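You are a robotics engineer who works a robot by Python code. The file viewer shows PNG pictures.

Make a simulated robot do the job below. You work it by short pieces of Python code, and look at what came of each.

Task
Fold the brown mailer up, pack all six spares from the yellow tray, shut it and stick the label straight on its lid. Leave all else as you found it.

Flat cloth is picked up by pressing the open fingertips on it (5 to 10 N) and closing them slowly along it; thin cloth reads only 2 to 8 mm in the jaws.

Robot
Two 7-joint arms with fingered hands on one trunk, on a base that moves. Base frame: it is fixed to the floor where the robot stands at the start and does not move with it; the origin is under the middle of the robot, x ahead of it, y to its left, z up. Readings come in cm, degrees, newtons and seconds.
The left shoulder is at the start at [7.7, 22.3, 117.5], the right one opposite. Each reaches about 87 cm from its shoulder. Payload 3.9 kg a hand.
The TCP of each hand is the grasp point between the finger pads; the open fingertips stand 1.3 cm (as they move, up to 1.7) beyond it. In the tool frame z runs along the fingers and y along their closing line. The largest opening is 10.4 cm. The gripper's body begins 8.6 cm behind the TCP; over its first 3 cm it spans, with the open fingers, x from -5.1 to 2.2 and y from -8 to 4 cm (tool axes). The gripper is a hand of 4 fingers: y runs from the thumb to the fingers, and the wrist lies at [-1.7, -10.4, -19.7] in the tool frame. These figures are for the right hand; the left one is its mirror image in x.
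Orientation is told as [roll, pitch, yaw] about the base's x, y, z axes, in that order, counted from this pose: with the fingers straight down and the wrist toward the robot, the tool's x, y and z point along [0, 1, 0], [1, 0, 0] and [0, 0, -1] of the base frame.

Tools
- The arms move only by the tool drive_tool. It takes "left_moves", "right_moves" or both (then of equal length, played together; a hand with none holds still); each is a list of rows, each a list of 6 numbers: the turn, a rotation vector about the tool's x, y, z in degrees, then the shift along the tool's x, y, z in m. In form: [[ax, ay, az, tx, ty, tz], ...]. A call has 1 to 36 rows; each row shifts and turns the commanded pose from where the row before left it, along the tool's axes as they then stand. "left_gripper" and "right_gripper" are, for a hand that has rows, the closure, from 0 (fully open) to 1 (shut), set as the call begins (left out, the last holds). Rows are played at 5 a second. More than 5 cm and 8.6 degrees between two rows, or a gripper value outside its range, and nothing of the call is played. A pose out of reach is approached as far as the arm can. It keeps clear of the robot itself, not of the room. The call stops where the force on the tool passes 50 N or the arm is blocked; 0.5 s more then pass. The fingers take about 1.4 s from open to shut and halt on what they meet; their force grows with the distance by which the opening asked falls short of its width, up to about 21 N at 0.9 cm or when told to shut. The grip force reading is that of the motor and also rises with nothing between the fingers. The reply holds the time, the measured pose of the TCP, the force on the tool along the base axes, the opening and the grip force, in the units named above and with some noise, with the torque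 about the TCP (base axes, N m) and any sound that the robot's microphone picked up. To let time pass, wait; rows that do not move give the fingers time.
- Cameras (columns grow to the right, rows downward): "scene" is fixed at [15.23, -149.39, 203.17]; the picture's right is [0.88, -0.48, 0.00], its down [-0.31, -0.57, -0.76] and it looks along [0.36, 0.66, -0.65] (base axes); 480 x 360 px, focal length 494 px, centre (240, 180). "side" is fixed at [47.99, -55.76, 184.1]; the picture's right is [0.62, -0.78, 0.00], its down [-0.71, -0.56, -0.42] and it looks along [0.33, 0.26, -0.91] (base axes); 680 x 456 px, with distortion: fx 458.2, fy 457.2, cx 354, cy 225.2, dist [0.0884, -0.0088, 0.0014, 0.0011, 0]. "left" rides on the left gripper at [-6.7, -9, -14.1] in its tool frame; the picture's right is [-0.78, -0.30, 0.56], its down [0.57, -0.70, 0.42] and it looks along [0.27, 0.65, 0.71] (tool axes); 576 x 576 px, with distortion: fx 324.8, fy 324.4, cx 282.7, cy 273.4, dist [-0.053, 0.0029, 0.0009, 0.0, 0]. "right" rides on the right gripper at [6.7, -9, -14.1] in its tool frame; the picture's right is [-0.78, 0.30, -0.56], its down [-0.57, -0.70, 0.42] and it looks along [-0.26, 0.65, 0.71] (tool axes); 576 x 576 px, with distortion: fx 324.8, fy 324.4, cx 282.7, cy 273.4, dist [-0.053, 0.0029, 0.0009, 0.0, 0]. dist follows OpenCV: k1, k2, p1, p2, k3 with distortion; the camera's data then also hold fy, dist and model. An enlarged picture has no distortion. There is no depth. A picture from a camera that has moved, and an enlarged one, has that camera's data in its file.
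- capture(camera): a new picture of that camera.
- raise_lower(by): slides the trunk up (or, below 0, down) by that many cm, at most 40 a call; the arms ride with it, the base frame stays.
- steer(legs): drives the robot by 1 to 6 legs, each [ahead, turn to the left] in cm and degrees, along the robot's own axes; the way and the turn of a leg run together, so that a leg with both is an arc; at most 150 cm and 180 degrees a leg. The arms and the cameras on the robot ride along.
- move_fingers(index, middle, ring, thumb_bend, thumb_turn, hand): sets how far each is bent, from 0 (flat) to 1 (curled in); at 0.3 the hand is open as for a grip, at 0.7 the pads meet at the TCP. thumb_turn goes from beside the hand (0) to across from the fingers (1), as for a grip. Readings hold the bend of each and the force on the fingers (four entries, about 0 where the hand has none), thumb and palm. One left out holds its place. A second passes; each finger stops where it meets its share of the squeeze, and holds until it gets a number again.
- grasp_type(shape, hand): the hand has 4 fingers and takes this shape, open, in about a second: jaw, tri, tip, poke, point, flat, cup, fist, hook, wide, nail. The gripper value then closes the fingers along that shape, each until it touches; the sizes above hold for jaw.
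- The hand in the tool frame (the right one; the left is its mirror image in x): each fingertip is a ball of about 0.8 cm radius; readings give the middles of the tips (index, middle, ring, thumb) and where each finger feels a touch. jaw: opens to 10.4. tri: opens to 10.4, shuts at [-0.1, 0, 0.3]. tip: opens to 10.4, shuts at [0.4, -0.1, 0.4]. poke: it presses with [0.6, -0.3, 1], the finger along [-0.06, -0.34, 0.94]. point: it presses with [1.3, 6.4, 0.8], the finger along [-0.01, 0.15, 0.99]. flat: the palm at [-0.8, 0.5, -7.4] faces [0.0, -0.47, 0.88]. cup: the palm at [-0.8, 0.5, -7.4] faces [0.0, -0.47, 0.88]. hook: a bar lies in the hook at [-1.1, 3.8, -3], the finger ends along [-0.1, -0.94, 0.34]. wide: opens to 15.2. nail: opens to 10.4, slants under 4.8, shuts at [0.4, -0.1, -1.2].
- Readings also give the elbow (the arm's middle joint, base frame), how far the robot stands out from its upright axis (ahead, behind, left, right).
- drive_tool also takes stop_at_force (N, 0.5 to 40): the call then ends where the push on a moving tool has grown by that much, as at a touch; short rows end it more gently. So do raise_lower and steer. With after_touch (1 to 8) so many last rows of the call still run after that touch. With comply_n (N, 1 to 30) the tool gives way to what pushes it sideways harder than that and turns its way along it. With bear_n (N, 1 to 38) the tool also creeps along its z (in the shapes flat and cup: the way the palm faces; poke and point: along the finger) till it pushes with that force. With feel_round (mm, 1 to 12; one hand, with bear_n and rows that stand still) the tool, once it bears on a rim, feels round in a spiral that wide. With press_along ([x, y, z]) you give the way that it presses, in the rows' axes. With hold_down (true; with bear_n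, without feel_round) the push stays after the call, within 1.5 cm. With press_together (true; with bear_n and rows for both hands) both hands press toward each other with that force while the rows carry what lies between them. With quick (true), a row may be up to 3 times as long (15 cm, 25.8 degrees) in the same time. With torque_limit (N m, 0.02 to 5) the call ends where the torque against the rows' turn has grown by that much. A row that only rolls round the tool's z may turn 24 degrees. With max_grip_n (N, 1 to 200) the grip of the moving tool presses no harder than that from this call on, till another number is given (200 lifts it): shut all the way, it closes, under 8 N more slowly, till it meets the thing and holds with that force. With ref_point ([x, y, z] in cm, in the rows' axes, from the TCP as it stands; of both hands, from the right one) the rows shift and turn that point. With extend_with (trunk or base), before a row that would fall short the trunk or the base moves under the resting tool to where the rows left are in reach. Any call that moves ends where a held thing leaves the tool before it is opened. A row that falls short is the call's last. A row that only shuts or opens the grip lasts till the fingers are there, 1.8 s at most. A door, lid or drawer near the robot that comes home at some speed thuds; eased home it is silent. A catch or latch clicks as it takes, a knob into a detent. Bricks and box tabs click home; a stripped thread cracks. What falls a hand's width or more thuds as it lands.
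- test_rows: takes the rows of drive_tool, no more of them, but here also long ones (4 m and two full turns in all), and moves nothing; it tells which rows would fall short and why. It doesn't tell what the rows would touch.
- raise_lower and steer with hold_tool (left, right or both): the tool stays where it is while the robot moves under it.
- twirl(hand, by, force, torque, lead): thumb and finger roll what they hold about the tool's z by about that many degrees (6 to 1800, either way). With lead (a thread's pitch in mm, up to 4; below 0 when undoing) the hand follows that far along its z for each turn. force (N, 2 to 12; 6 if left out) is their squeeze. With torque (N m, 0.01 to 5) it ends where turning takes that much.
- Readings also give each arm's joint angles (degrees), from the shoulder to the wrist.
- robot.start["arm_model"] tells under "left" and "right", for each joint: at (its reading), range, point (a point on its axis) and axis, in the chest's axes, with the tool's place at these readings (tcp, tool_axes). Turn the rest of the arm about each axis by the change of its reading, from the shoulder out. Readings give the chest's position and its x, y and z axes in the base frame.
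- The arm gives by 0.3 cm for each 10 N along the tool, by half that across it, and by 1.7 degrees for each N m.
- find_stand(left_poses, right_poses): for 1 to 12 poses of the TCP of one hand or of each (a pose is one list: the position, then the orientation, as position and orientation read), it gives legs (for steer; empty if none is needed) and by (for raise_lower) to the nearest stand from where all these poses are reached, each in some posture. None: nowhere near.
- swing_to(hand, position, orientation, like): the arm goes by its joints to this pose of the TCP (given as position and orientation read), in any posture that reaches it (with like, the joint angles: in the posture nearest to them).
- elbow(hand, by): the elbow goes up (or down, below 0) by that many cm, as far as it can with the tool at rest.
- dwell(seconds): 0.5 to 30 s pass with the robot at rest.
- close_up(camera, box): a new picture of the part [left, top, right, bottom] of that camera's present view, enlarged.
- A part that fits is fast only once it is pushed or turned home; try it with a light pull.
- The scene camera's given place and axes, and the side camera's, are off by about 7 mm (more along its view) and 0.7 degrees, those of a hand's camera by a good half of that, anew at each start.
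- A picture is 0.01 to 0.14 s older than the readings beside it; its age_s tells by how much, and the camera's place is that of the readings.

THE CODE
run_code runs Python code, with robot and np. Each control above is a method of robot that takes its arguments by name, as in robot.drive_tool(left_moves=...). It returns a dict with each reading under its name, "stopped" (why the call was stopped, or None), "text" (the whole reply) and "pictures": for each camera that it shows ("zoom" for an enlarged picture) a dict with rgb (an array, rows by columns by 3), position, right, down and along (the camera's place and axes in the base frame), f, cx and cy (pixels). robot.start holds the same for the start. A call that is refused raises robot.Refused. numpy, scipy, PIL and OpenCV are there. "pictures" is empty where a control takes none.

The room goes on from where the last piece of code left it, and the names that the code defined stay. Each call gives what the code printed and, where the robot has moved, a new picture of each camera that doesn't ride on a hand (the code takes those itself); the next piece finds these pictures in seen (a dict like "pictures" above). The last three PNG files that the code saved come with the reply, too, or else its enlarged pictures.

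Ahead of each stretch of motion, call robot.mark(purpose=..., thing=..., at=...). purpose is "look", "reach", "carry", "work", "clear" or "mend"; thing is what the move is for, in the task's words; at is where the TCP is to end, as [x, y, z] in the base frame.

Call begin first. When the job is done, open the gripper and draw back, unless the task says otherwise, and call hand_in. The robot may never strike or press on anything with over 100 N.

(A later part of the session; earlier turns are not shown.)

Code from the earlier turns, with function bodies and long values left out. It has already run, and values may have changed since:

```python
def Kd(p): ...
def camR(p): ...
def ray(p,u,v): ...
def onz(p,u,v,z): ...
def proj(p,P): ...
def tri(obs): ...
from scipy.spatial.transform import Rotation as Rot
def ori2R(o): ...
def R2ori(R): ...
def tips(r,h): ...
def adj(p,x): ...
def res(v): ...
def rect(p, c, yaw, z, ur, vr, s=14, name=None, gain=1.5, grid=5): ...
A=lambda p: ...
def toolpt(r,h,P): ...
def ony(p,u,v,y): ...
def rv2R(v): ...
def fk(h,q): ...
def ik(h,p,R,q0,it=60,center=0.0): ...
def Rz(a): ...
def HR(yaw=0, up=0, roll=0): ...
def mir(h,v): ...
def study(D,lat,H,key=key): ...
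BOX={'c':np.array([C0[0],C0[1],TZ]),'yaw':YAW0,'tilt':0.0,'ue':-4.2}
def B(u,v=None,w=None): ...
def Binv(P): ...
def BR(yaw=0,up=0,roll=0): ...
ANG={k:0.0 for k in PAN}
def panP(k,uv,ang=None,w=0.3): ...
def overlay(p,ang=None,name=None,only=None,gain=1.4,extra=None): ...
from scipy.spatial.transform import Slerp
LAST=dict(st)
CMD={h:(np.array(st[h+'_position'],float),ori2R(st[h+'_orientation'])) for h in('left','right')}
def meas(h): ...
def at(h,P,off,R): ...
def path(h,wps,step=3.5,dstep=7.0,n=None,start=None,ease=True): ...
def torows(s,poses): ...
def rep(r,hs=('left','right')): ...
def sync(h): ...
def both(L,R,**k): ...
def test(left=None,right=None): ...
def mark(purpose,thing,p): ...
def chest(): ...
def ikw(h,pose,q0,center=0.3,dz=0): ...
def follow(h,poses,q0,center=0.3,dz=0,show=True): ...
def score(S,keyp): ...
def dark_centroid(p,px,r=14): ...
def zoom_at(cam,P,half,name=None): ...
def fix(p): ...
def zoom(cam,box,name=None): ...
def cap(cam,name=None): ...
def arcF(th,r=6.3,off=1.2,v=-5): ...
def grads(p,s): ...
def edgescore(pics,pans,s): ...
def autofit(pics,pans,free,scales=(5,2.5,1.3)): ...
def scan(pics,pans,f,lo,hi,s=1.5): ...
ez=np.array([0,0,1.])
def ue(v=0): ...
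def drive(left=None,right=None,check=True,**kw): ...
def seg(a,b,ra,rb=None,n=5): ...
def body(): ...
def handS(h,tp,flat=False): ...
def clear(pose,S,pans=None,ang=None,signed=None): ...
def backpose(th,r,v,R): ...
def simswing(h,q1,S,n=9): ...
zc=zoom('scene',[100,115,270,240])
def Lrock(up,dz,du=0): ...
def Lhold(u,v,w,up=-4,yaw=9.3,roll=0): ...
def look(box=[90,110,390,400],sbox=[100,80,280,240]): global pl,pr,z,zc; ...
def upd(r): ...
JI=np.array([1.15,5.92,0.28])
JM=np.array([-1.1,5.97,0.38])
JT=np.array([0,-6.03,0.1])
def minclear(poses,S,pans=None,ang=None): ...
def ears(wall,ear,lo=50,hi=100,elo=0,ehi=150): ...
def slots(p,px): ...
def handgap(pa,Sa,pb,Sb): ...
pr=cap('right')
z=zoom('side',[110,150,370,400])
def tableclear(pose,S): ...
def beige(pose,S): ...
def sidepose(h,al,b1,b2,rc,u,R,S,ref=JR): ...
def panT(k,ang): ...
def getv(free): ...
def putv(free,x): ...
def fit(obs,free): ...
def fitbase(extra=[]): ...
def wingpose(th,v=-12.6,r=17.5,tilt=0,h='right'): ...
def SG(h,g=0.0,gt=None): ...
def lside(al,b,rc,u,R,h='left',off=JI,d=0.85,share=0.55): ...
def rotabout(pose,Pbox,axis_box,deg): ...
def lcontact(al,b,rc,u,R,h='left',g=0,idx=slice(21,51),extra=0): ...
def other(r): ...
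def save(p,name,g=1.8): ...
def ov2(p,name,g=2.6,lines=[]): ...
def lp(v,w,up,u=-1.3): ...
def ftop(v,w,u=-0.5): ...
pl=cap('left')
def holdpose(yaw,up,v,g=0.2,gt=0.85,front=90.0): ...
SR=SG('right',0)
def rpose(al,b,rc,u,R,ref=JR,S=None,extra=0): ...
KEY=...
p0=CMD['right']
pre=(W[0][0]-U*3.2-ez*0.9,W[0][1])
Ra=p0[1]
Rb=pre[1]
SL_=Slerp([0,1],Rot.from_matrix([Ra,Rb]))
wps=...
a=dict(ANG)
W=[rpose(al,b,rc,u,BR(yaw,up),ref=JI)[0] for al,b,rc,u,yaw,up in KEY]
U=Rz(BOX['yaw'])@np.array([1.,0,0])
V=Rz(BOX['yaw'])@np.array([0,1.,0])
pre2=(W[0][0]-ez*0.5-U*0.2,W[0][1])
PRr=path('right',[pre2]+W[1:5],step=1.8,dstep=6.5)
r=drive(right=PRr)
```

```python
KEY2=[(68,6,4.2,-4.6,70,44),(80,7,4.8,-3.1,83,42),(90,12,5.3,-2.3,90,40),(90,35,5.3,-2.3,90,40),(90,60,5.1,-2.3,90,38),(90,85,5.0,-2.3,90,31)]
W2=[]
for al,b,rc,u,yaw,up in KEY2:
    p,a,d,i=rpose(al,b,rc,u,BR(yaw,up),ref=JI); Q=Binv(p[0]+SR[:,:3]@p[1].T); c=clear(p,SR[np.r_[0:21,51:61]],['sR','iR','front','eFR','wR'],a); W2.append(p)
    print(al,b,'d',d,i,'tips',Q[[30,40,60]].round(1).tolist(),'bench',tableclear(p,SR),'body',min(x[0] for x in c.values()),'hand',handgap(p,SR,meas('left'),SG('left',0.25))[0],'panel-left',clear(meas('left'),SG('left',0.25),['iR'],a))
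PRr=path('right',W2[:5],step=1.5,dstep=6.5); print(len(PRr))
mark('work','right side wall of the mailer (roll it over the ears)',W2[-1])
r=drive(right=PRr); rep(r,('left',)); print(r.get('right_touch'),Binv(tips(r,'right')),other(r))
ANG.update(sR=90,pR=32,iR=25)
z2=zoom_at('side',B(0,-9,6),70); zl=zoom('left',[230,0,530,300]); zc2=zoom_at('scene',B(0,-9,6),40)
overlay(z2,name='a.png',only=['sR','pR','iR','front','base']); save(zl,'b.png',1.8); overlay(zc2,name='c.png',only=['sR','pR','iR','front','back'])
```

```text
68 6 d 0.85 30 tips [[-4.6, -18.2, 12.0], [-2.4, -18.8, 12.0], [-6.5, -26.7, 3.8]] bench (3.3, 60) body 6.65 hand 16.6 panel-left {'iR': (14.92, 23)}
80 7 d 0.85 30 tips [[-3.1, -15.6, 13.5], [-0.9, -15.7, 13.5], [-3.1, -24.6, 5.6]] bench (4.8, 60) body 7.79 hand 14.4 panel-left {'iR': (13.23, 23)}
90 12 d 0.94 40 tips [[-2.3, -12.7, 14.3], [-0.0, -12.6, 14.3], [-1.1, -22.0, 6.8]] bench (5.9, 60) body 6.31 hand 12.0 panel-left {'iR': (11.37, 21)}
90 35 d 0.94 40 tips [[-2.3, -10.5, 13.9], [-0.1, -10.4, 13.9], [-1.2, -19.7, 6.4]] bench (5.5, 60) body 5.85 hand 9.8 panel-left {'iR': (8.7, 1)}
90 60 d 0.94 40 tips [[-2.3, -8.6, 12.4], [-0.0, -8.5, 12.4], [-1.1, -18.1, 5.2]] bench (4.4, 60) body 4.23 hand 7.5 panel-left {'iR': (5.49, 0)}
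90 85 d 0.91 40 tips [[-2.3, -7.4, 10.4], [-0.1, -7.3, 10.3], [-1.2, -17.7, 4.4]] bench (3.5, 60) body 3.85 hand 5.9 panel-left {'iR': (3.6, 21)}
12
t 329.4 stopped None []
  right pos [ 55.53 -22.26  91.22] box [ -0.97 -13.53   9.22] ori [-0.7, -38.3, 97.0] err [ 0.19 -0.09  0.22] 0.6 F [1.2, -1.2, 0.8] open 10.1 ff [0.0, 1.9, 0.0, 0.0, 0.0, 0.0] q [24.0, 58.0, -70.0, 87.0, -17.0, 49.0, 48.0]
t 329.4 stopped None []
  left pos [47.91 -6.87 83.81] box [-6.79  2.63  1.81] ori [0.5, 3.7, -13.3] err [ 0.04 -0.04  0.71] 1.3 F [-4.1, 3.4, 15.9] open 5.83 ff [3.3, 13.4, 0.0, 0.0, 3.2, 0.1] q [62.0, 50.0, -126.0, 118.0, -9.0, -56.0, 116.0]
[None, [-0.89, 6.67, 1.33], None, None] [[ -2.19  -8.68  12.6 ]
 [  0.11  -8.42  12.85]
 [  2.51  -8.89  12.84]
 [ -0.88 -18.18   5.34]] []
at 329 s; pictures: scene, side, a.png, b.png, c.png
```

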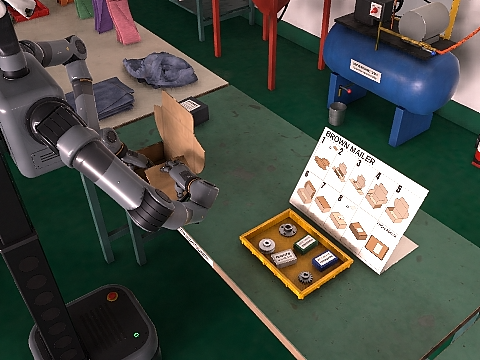

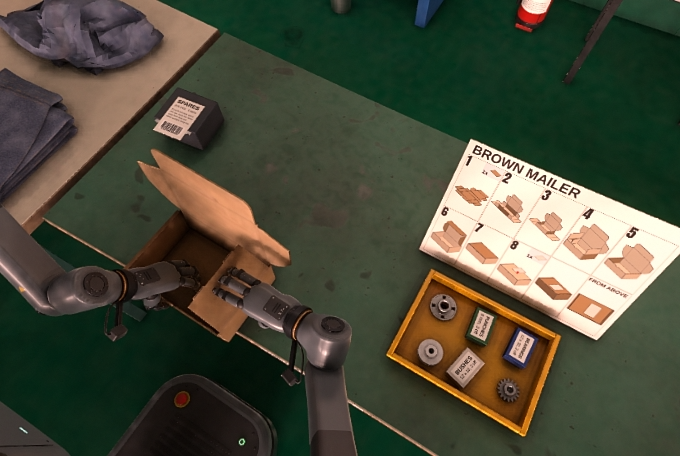

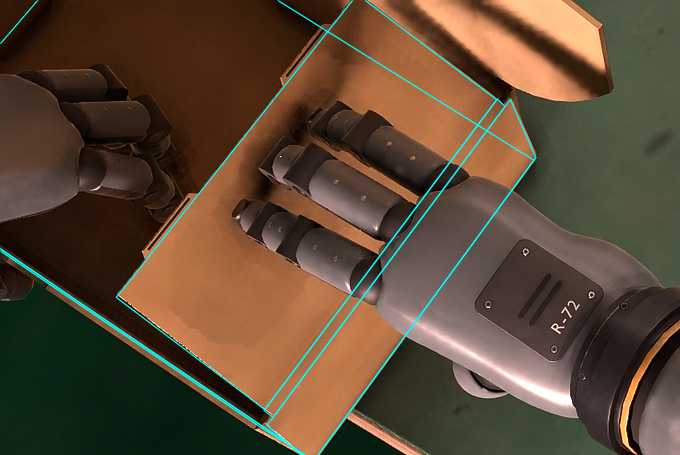

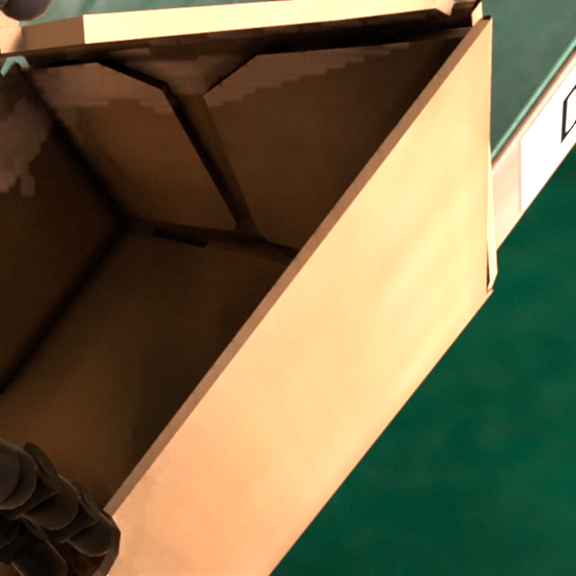

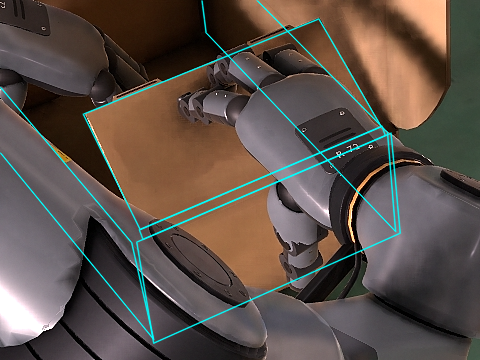

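```python
W3=[rpose(90,b,rc,-2.3,BR(90,up),ref=JI)[0] for b,rc,up in[(85,5.0,31),(105,5.2,25),(118,5.4,20)]]
pB=(B(-1.15,-12.35,4.2),BR(90,16))
for p in W3+[pB]: print(Binv(p[0]),Binv(p[0]+p[1]@JM),Binv(p[0]+p[1]@JT),handgap(p,SR,meas('left'),SG('left',0.25))[0])
PRr=path('right',W3+[pB],step=1.3,dstep=6); print(len(PRr))
r=drive(right=PRr); rep(r,('left',)); print(r.get('right_touch'),Binv(tips(r,'right')),other(r))
ANG.update(sR=90,pR=68,iR=62)
z2=zoom_at('side',B(0,-9,6),70); zl=zoom('left',[230,0,530,300]); pr=cap('right')
overlay(z2,name='a.png',only=['sR','pR','iR','front','base']); save(zl,'b.png',1.8); overlay(pr,name='c.png',only=['sR','pR','iR','front','back'])
```

```text
[ -1.15 -12.61   7.54] [-0.05 -7.29 10.29] [ -1.15 -17.72   4.35] 5.9
[ -1.15 -12.35   6.17] [-0.05 -6.78  8.34] [ -1.15 -17.77   3.53] 5.2
[ -1.15 -12.49   5.3 ] [-0.05 -6.75  6.98] [ -1.15 -18.13   3.14] 5.0
[ -1.15 -12.35   4.2 ] [-0.05 -6.51  5.48] [ -1.15 -18.12   2.44] 4.6
6
t 331.1 stopped None []
  right pos [ 55.41 -21.17  86.49] box [ -0.97 -12.43   4.49] ori [-0.6, -16.2, 96.6] err [ 0.19 -0.06  0.29] 0.6 F [-0.1, 0.4, 3.1] open 10.04 ff [0.5, 2.0, 0.0, 0.0, 0.0, 0.0] q [38.0, 58.0, -86.0, 90.0, -32.0, 29.0, 67.0]
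t 331.1 stopped None []
  left pos [47.9  -6.87 83.81] box [-6.8   2.63  1.81] ori [0.5, 3.7, -13.4] err [ 0.03 -0.04  0.71] 1.3 F [-3.3, 2.3, 16.6] open 5.84 ff [2.9, 13.5, 0.0, 0.0, 3.1, 0.0] q [62.0, 50.0, -126.0, 118.0, -9.0, -55.0, 116.0]
[[1.16, 5.38, 0.71], [-1.1, 5.49, 0.91], None, None] [[ -2.13  -6.81   5.91]
 [  0.09  -6.67   5.72]
 [  2.55  -6.79   6.1 ]
 [ -0.91 -18.21   2.65]] []
at 331 s; pictures: scene, side, a.png, b.png, c.png
```

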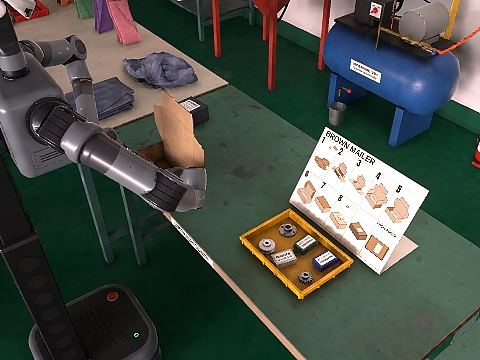

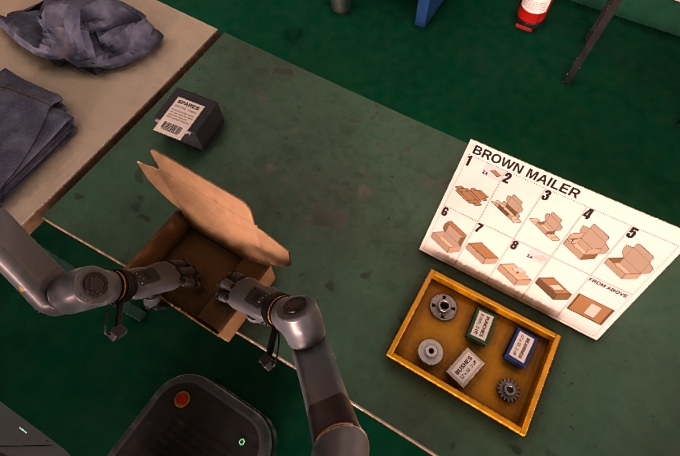

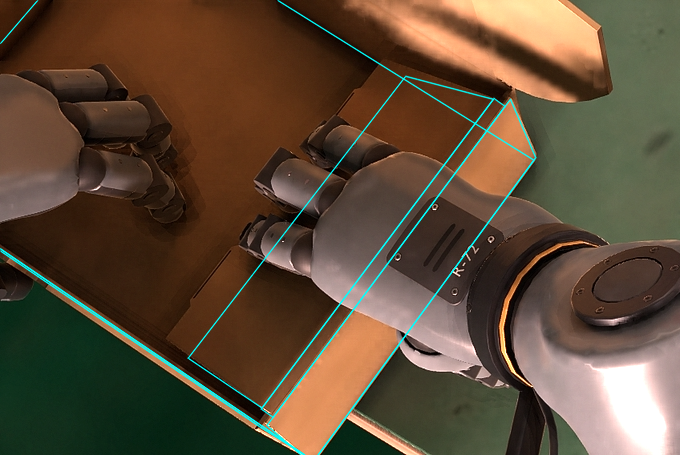

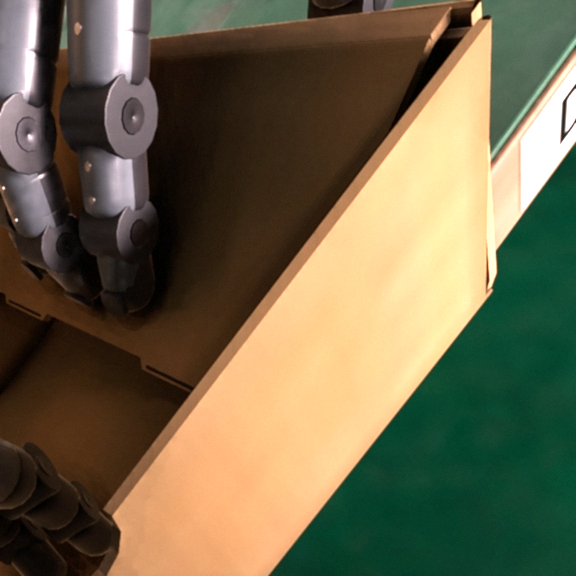

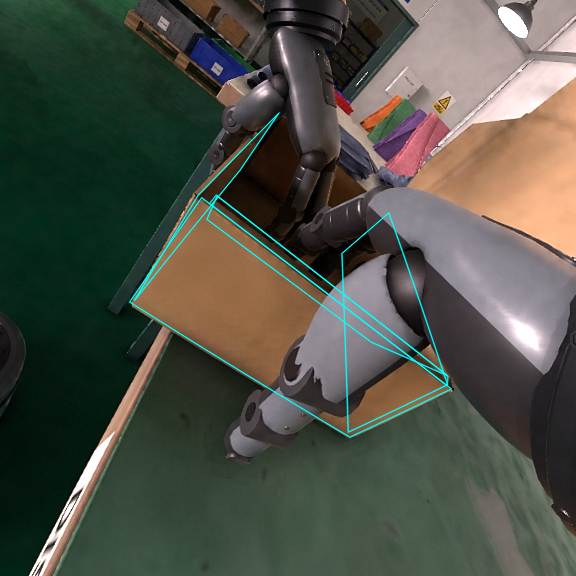

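```python
PRr=[pB]*3+path('right',[(B(-1.15,-12.4,3.4),BR(90,8))],n=4)+[(B(-1.15,-12.4,3.4),BR(90,8))]*2
r=drive(right=PRr,rg=1.0,max_grip_n=8); rep(r,('left',)); print(r.get('right_touch'),r['right_fingertips'],Binv(tips(r,'right')),r['right_gripper_force'],other(r))
ANG.update(sR=90,pR=85,iR=79)
z2=zoom_at('side',B(0,-9,6),70); zl=zoom('left',[230,0,530,300]); pr=cap('right')
overlay(z2,name='a.png',only=['sR','pR','iR','front','base']); save(zl,'b.png',1.8); overlay(pr,name='c.png',only=['sR','pR','iR','front','back'])
```

```text
t 335.3 stopped None []
  right pos [ 55.48 -21.14  85.71] box [ -0.89 -12.41   3.71] ori [-0.6, -8.4, 96.6] err [0.26 0.02 0.31] 0.7 F [-0.3, 0.3, 2.2] open 6.54 ff [1.9, 0.0, 0.0, 0.0, 0.1, 0.0] q [47.0, 58.0, -95.0, 91.0, -39.0, 24.0, 78.0]
t 335.3 stopped None []
  left pos [47.9  -6.87 83.81] box [-6.8   2.63  1.81] ori [0.5, 3.7, -13.4] err [ 0.03 -0.04  0.71] 1.3 F [-3.0, 1.3, 15.6] open 5.82 ff [2.9, 13.6, 0.0, 0.1, 3.1, 0.0] q [62.0, 50.0, -126.0, 118.0, -9.0, -55.0, 116.0]
[[1.28, 4.72, 0.85], None, None, None] [[1.2, 5.38, 0.55], [-1.07, 5.67, 0.46], [-3.43, 5.19, 0.0], [0.06, -1.59, 0.05]] [[ -2.1   -7.01   3.94]
 [  0.17  -6.73   4.09]
 [  2.53  -7.28   4.5 ]
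 [ -0.95 -13.98   3.43]] 5.4 []
at 335 s; pictures: scene, side, a.png, b.png, c.png
```

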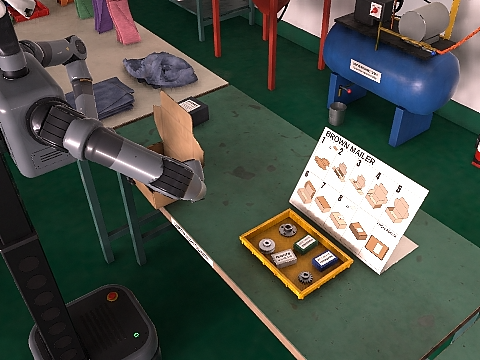

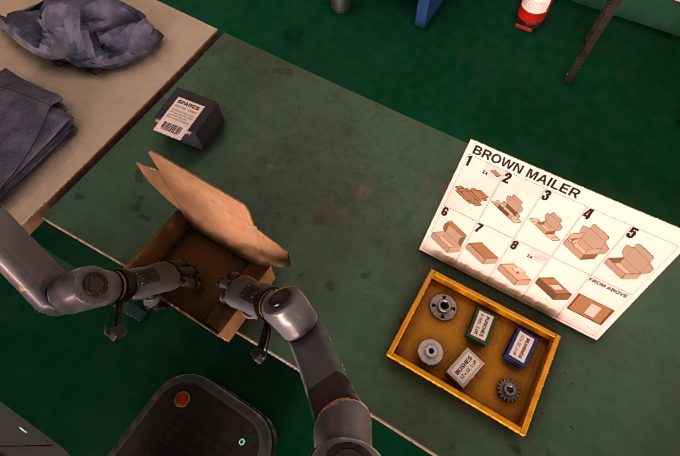

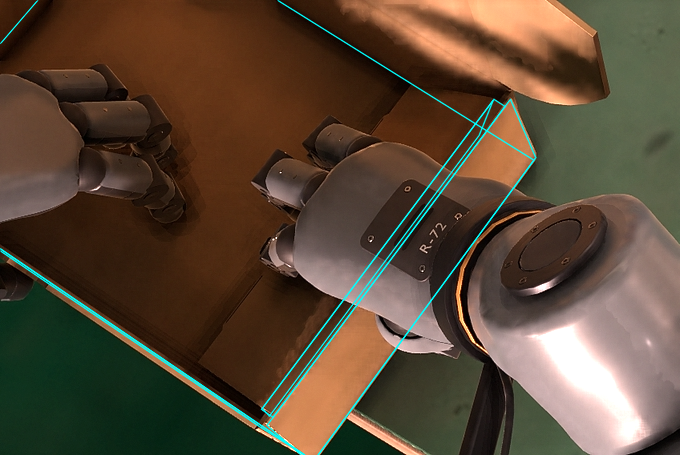

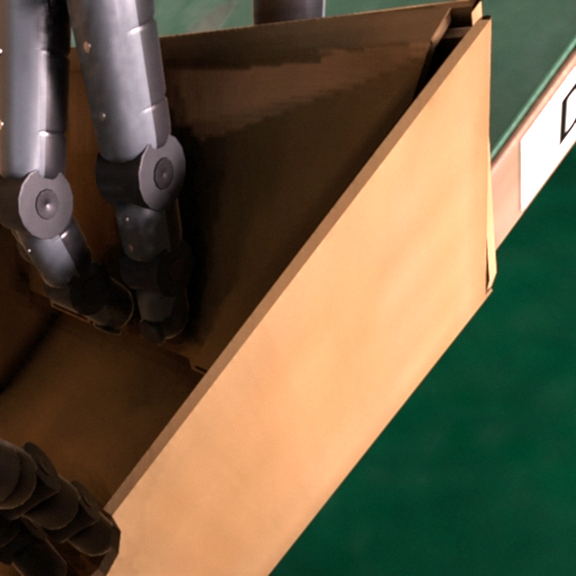

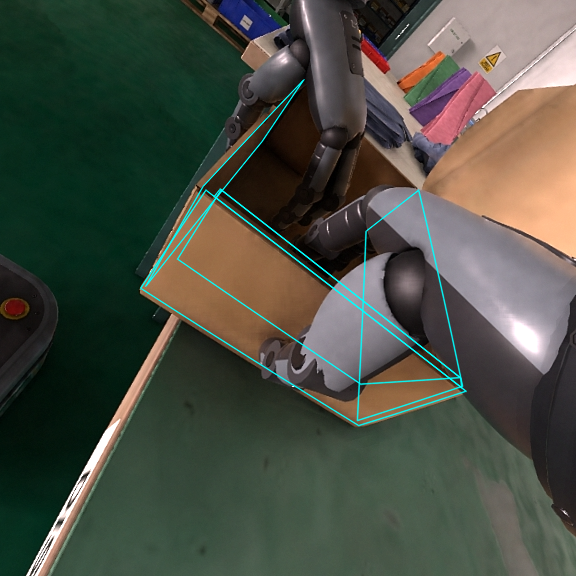

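```python
p0=CMD['right']
r=drive(right=[(p0[0]+V*0.1,p0[1])]*6,max_grip_n=10); print(r.get('right_touch'),r['right_fingertips'],Binv(tips(r,'right')),r['right_gripper_force'],other(r))
zl=zoom('left',[230,0,530,300]); save(zl,'b.png',1.8)
```

```text
t 336.8 stopped None []
  right pos [ 55.51 -21.1   85.57] box [ -0.86 -12.37   3.57] ori [-0.5, -8.4, 96.6] err [ 0.3  -0.04  0.17] 0.6 F [-0.2, 0.3, 2.9] open 6.56 ff [1.9, 0.0, 0.0, 0.1, 0.6, 0.0] q [47.0, 57.0, -95.0, 91.0, -39.0, 24.0, 78.0]
[[1.19, 4.83, 0.91], None, None, [0.08, -0.81, 0.21]] [[1.2, 5.38, 0.55], [-1.07, 5.67, 0.46], [-3.4, 5.13, -0.06], [0.06, -1.59, 0.05]] [[ -2.06  -6.97   3.8 ]
 [  0.21  -6.7    3.95]
 [  2.53  -7.31   4.41]
 [ -0.92 -13.94   3.29]] 4.7 []
at 337 s; pictures: scene, side, b.png
```

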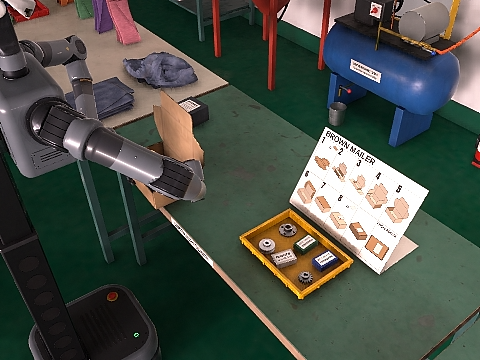

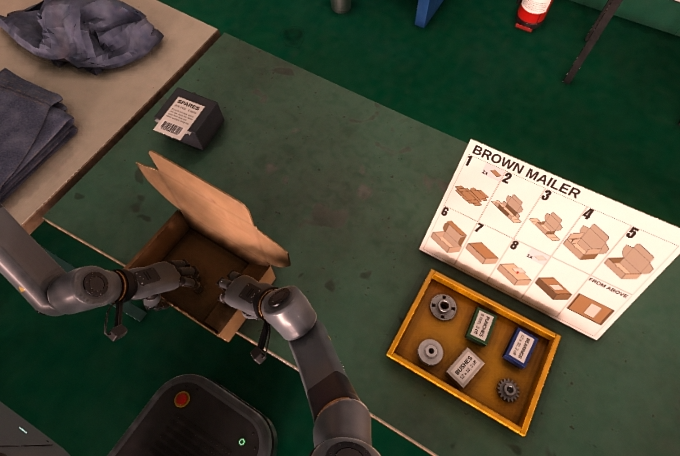

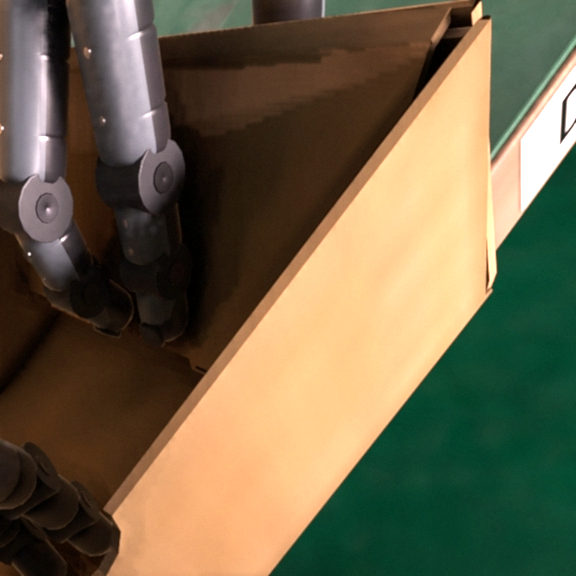

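```python
r=drive(right=[CMD['right']]*6,rg=1.0,max_grip_n=200); print(r.get('right_touch'),r['right_fingertips'],Binv(tips(r,'right')),r['right_gripper_force'],other(r))
zl=zoom('left',[230,0,530,300]); save(zl,'b.png',1.8)
```

```text
t 338.0 stopped None []
  right pos [ 55.51 -21.1   85.55] box [ -0.86 -12.37   3.55] ori [-0.5, -8.4, 96.6] err [ 0.3  -0.04  0.15] 0.6 F [0.1, 0.6, 1.6] open 6.56 ff [1.9, 0.1, 0.0, 0.0, 0.6, 0.0] q [47.0, 57.0, -95.0, 91.0, -39.0, 24.0, 78.0]
[[1.25, 4.77, 0.94], None, None, [0.01, -0.78, 0.28]] [[1.2, 5.38, 0.55], [-1.07, 5.67, 0.46], [-3.4, 5.13, -0.06], [0.06, -1.59, 0.05]] [[ -2.06  -6.97   3.78]
 [  0.21  -6.7    3.93]
 [  2.53  -7.31   4.39]
 [ -0.92 -13.94   3.27]] 5.3 []
at 338 s; pictures: scene, side, b.png
```

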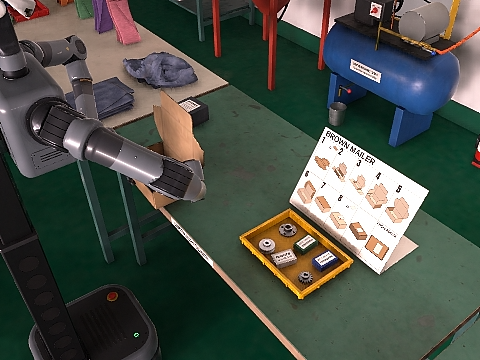

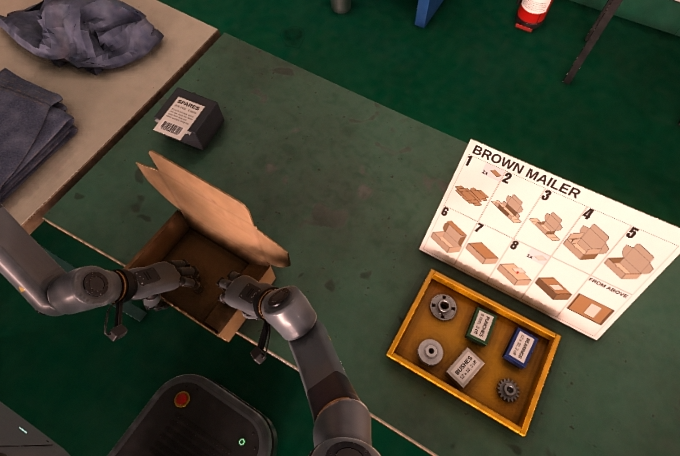

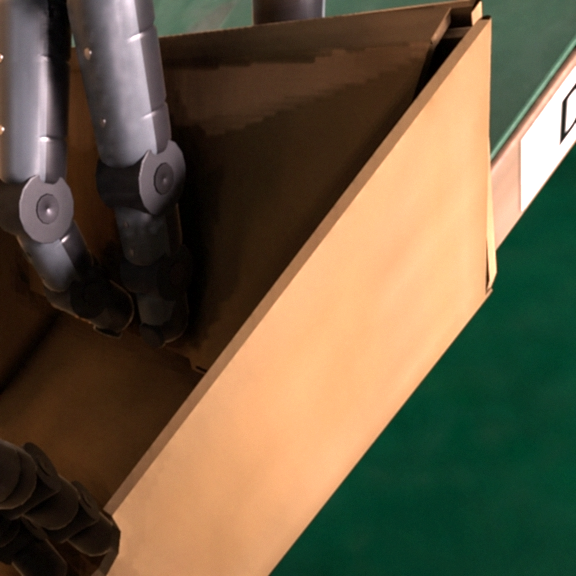

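```python
r=upd(robot.move_fingers(index=0.56,middle=0.56,ring=0.56,hand='right')); rep(r,('right',)); print(r['right_bend'],r.get('right_touch'),r['right_fingertips'],Binv(tips(r,'right')),r['right_gripper_force'],other(r))
zl=zoom('left',[230,0,530,300]); save(zl,'b.png',1.8)
```

```text
t 339.2 stopped None []
  right pos [ 55.49 -21.06  85.57] box [ -0.88 -12.33   3.57] ori [-0.6, -8.1, 96.6] err [ 0.28 -0.    0.17] 0.6 F [-0.3, 3.2, 0.6] open 5.84 ff [0.0, 1.1, 1.8, 0.0, 1.0, 0.0] q [47.0, 57.0, -95.0, 90.0, -39.0, 24.0, 79.0]
[0.32, 0.54, 0.55, 0.62, 1.0] [None, [-1.11, 2.24, 0.54], [-3.16, 2.15, 0.28], [0.04, -0.79, 0.28]] [[1.23, 5.6, 0.47], [-1.14, 2.82, 0.31], [-3.17, 2.68, -0.01], [0.06, -1.59, 0.05]] [[ -2.11  -6.72   3.88]
 [  0.26  -9.5    3.67]
 [  2.29  -9.68   3.99]
 [ -0.93 -13.9    3.3 ]] 2.4 []
at 339 s; pictures: scene, side, b.png
```

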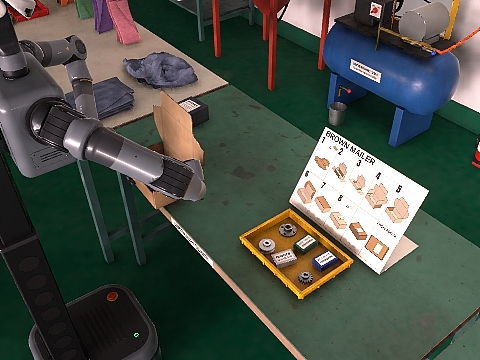

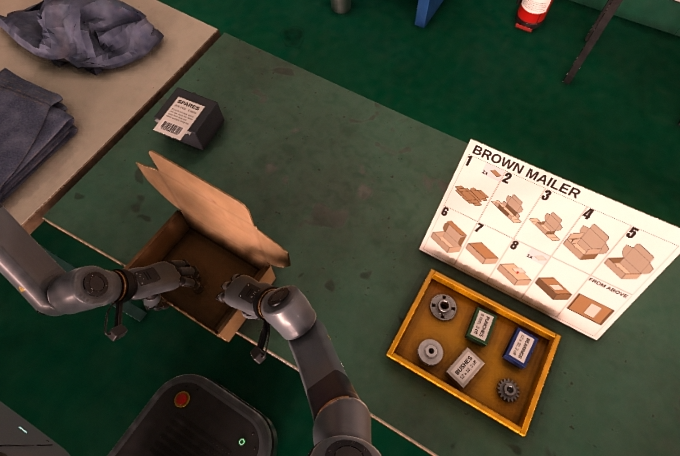

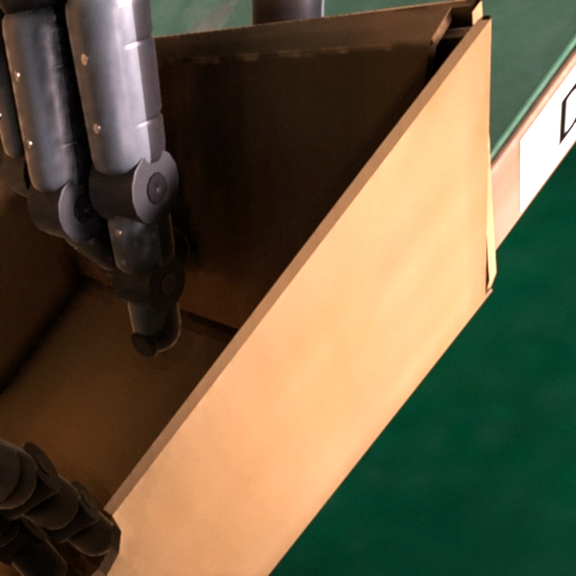

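```python
pA=(B(-1.25,-12.4,2.1),BR(90,-7))
PRr=[CMD['right']]*2+path('right',[pA],n=4)
r=drive(right=PRr,rg=0.56); print(r.get('right_touch'),r['right_fingertips'],Binv(tips(r,'right')),other(r))
zl=zoom('left',[230,0,530,300]); save(zl,'a.png',1.8)
T=Binv(tips(r,'right'))
if T[:3,1].max()<-8.8 and T[:3,2].min()>1.15:
    PRr=[pA]*4+[(B(-1.25,-12.4-0.1*a/15,2.1+0.1*a/15),BR(90,-7+a)) for a in(2,4.5,7,10,13,15,15,15)]
    r=drive(right=PRr,rg=1.0); print(r.get('right_touch'),r['right_fingertips'],Binv(tips(r,'right')),r['right_gripper_force'],other(r)); rep(r,('left',))
    zl=zoom('left',[230,0,530,300]); save(zl,'b.png',1.8)
```

```text
t 341.0 stopped None []
  right pos [ 55.32 -21.19  84.38] box [ -1.06 -12.44   2.38] ori [-0.5, 6.7, 96.3] err [ 0.19 -0.02  0.28] 0.6 F [-0.1, 2.4, 0.6] open 4.64 ff [1.4, 1.0, 0.1, 0.1, 0.1, 0.0] q [70.0, 49.0, -118.0, 91.0, -50.0, 15.0, 106.0]
[[1.01, 2.5, 0.78], [-1.03, 2.51, 0.59], None, None] [[0.93, 3.19, 0.4], [-1.11, 3.16, 0.34], [-3.18, 3.07, 0.03], [-0.02, -3.11, 0.34]] [[ -1.97  -9.32   1.6 ]
 [  0.07  -9.35   1.68]
 [  2.13  -9.41   2.02]
 [ -1.05 -15.57   2.41]] []
t 345.6 stopped None []
  right pos [ 55.58 -21.52  84.13] box [ -0.84 -12.8    2.13] ori [-0.6, -7.9, 96.3] err [ 0.44 -0.25 -0.07] 0.7 F [0.8, -5.4, -0.1] open 2.46 ff [6.0, 1.5, 2.1, 0.0, 16.1, 0.0] q [46.0, 56.0, -94.0, 89.0, -39.0, 24.0, 77.0]
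[[0.92, 1.74, 0.4], [-1.09, 1.86, 0.23], [-3.24, 1.78, 0.02], [0.03, -0.19, 0.23]] [[0.94, 2.45, 0.27], [-1.08, 2.46, 0.28], [-3.25, 2.34, 0.05], [-0.01, -0.83, 0.06]] [[ -1.77 -10.33   2.19]
 [  0.25 -10.33   2.2 ]
 [  2.42 -10.49   2.44]
 [ -0.83 -13.61   1.96]] 20.7 []
t 345.6 stopped None []
  left pos [47.94 -6.87 83.81] box [-6.76  2.62  1.81] ori [0.7, 3.6, -13.2] err [ 0.07 -0.04  0.71] 1.4 F [-3.0, 3.0, 15.4] open 5.82 ff [3.6, 13.0, 0.1, 0.1, 3.2, 0.0] q [62.0, 50.0, -126.0, 118.0, -9.0, -56.0, 116.0]
at 346 s; pictures: scene, side, a.png, b.png
```

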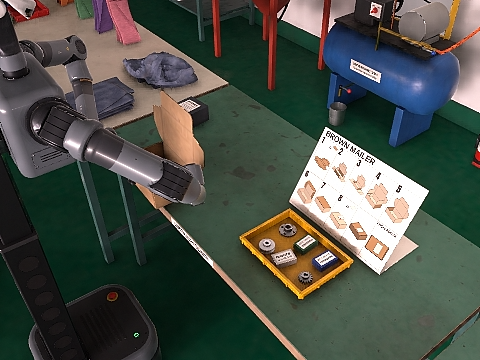

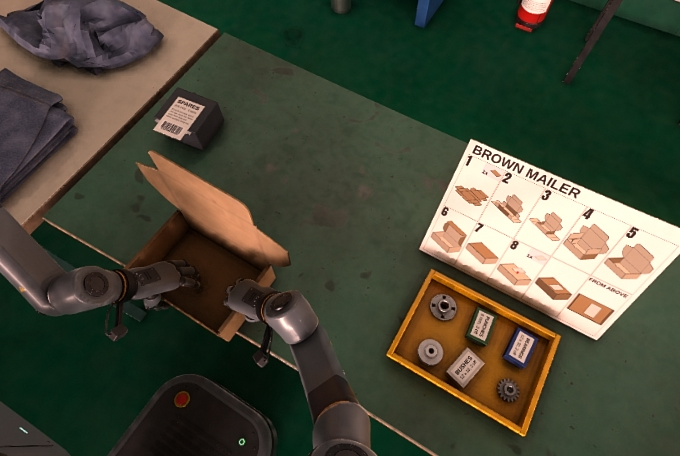

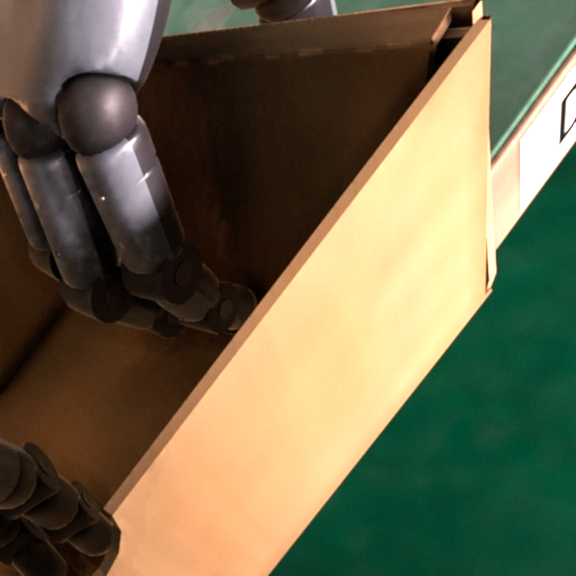

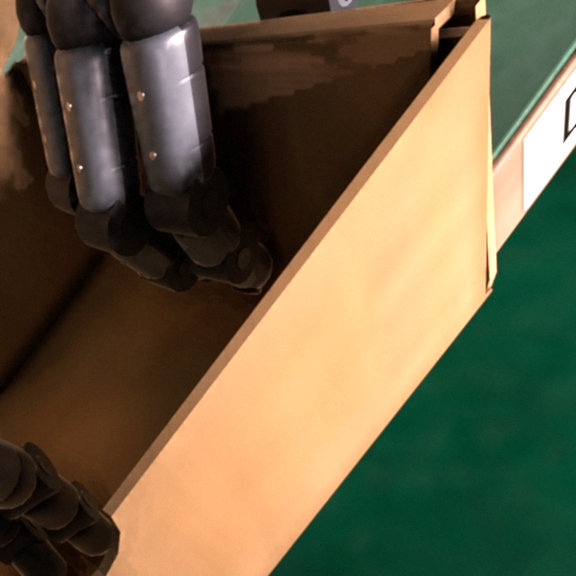

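```python
p0=CMD['right']
PRr=[(p0[0]-V*a+ez*b,p0[1]) for a,b in[(0.25,0.1),(0.5,0.25),(0.7,0.4),(0.8,0.55),(0.8,0.6),(0.8,0.6),(0.8,0.6)]]
r=drive(right=PRr); print(r.get('right_touch'),r['right_fingertips'],Binv(tips(r,'right')),r['right_gripper_force'],other(r)); rep(r,('left',))
zl=zoom('left',[230,0,530,300]); save(zl,'b.png',1.8); pr=cap('right'); save(pr,'a.png',1.3)
```

```text
t 347.4 stopped None []
  right pos [ 55.49 -22.09  84.73] box [ -0.99 -13.35   2.73] ori [-0.7, -7.9, 96.3] err [ 0.27 -0.02 -0.07] 0.8 F [1.6, -1.7, -10.2] open 1.81 ff [5.9, 1.6, 1.3, 0.0, 10.5, 0.0] q [46.0, 58.0, -94.0, 90.0, -39.0, 24.0, 77.0]
[[0.88, 1.32, 0.26], [-1.07, 1.41, 0.24], [-3.09, 1.46, -0.08], [0.01, 0.29, 0.05]] [[0.91, 1.88, 0.26], [-1.05, 2.08, 0.37], [-3.14, 2.07, -0.02], [0.04, -0.34, 0.04]] [[ -1.89 -11.45   2.72]
 [  0.07 -11.25   2.66]
 [  2.16 -11.33   3.07]
 [ -1.03 -13.69   2.64]] 20.5 []
t 347.4 stopped None []
  left pos [47.98 -6.86 83.94] box [-6.72  2.63  1.94] ori [0.3, 3.3, -13.5] err [ 0.11 -0.03  0.84] 1.7 F [-5.1, 3.7, 20.2] open 5.82 ff [8.6, 11.6, 0.0, 0.0, 3.2, 0.0] q [62.0, 50.0, -126.0, 118.0, -9.0, -55.0, 117.0]
at 347 s; pictures: scene, side, b.png, a.png
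```

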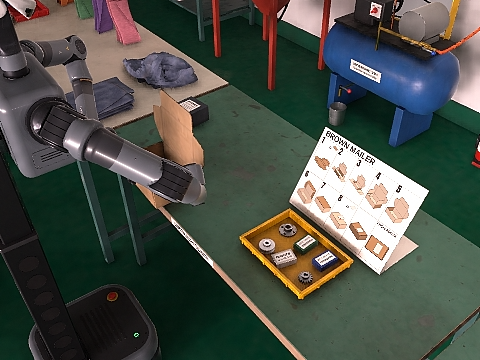

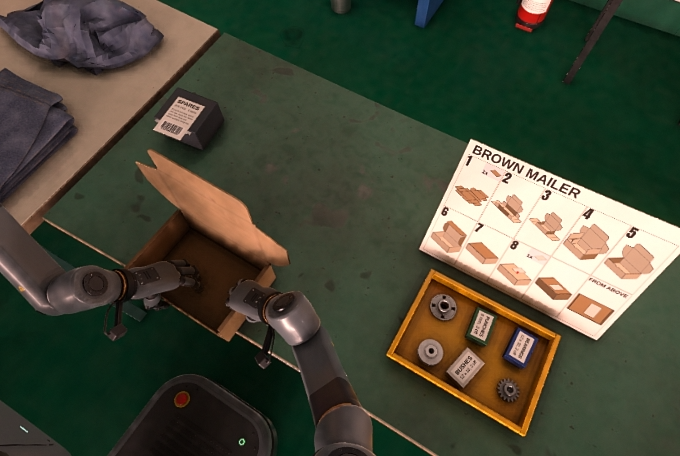

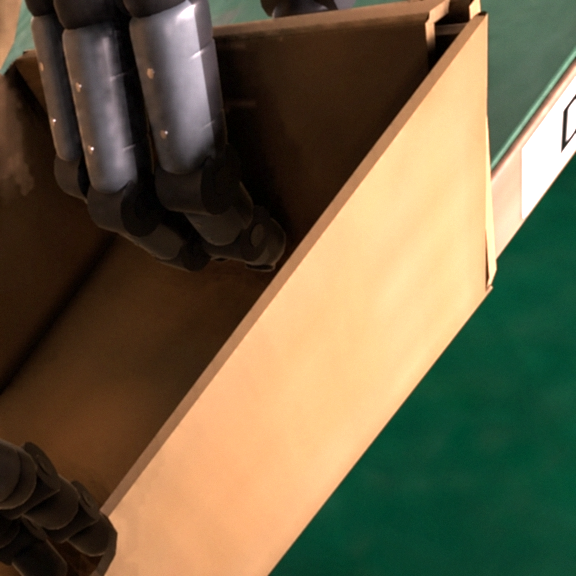

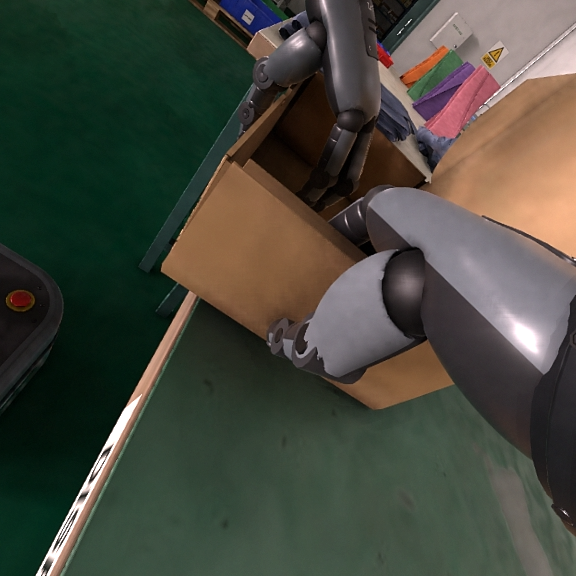

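```python
p0=CMD['right']; b0=Binv(p0[0])
PRr=[(B(b0[0],b0[1]+0.55*s,b0[2]-0.75*s),BR(90,8-14*s)) for s in(0.15,0.35,0.55,0.75,0.92,1,1)]
r=drive(right=PRr); print(r.get('right_touch'),r['right_fingertips'],Binv(tips(r,'right')),r['right_gripper_force'],other(r)); rep(r,('left',))
zl=zoom('left',[230,0,530,300]); save(zl,'b.png',1.8); zl2=zoom('left',[280,70,380,170]); save(zl2,'a.png',4)
```

```text
t 349.3 stopped None []
  right pos [ 55.55 -21.85  84.48] box [ -0.91 -13.12   2.48] ori [-0.4, 5.6, 96.1] err [ 0.39 -0.33  0.43] 0.7 F [1.1, -10.1, 4.3] open 1.39 ff [6.3, 1.0, 1.6, 0.0, 18.9, 0.1] q [68.0, 51.0, -116.0, 91.0, -49.0, 16.0, 103.0]
[[0.85, 1.3, 0.29], [-1.06, 1.21, 0.34], [-3.09, 1.15, 0.02], [0.04, 0.06, 0.17]] [[0.8, 1.68, 0.28], [-1.09, 1.74, 0.14], [-3.04, 1.76, -0.03], [-0.09, -0.44, 0.2]] [[ -1.69 -11.47   2.03]
 [  0.2  -11.41   2.18]
 [  2.15 -11.39   2.36]
 [ -0.82 -13.58   2.32]] 20.8 []
t 349.3 stopped None []
  left pos [47.99 -6.93 83.92] box [-6.72  2.56  1.92] ori [0.7, 3.7, -13.2] err [ 0.12 -0.1   0.82] 1.3 F [-1.9, 2.6, 15.4] open 5.82 ff [3.3, 13.1, 0.0, 0.0, 2.9, 0.0] q [62.0, 50.0, -126.0, 118.0, -9.0, -56.0, 116.0]
at 349 s; pictures: scene, side, b.png, a.png
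```

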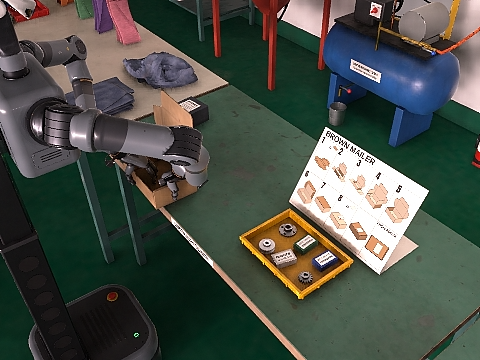

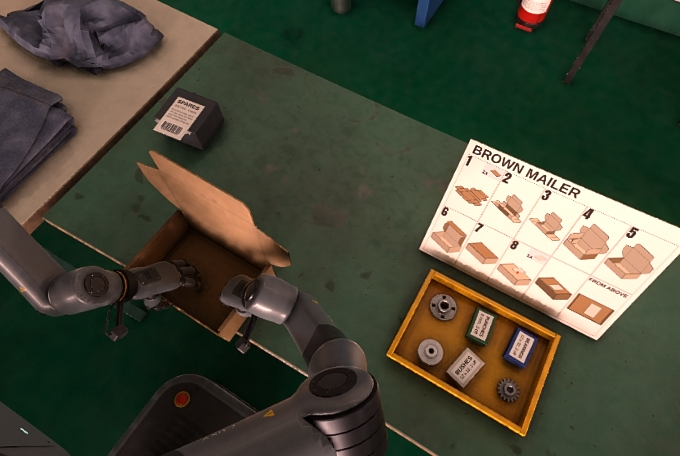

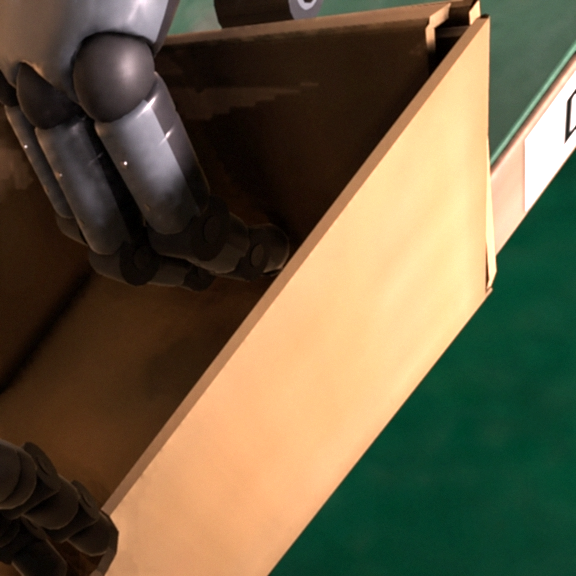

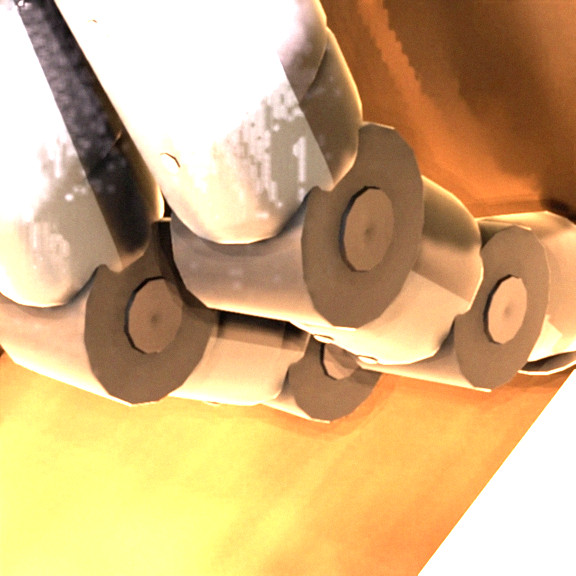

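```python
ANG.update(sR=90,pR=78,iR=102,eFR=90,eBR=90)
R=BR(90,0); FM=np.array([0,2.8,0.4])
def ftop(v,w,u=0.3): return (B(u,v,w)-R@FM,R)
PRr=[CMD['right']]+path('right',[ftop(-9.8,6.0,-0.6),ftop(-10.2,9.6,-0.2),ftop(-11.6,10.4),ftop(-12.35,9.9)],step=2.2)
print([c[:2] for c in minclear(PRr,SG('right',0.62),['sR','pR','iR','wR','lid','front'])])
mark('work','right side wall of the mailer (press its top down so the tabs click)',ftop(-12.35,9.0))
r=drive(right=PRr,rg=0.62); print(other(r),Binv(tips(r,'right')))
zl=zoom('left',[230,0,530,300]); save(zl,'b.png',2.2); zl2=zoom('left',[280,70,380,170]); save(zl2,'a.png',4); pr=cap('right'); overlay(pr,name='c.png',only=['sR','pR','iR','front','back'])
```

```text
[('sR', 0.65), ('iR', 0.99), ('iR', 1.09), ('iR', 1.06), ('iR', 0.92), ('pR', 0.79), ('pR', 0.18)]
t 352.9 stopped None []
  right pos [ 57.13 -23.78  92.54] box [  0.44 -15.22  10.54] ori [-0.7, -0.1, 96.3] err [ 0.15 -0.05  0.24] 0.7 F [0.8, -0.1, -0.5] open 4.21 ff [0.0, 0.0, 0.0, 0.0, 0.0, 0.0] q [68.0, 66.0, -108.0, 101.0, -46.0, 24.0, 96.0]
[] [[ -0.39 -12.41  10.19]
 [  1.59 -12.36  10.15]
 [  3.69 -12.44  10.65]
 [  0.4  -18.15  10.29]]
at 353 s; pictures: scene, side, b.png, a.png, c.png
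```

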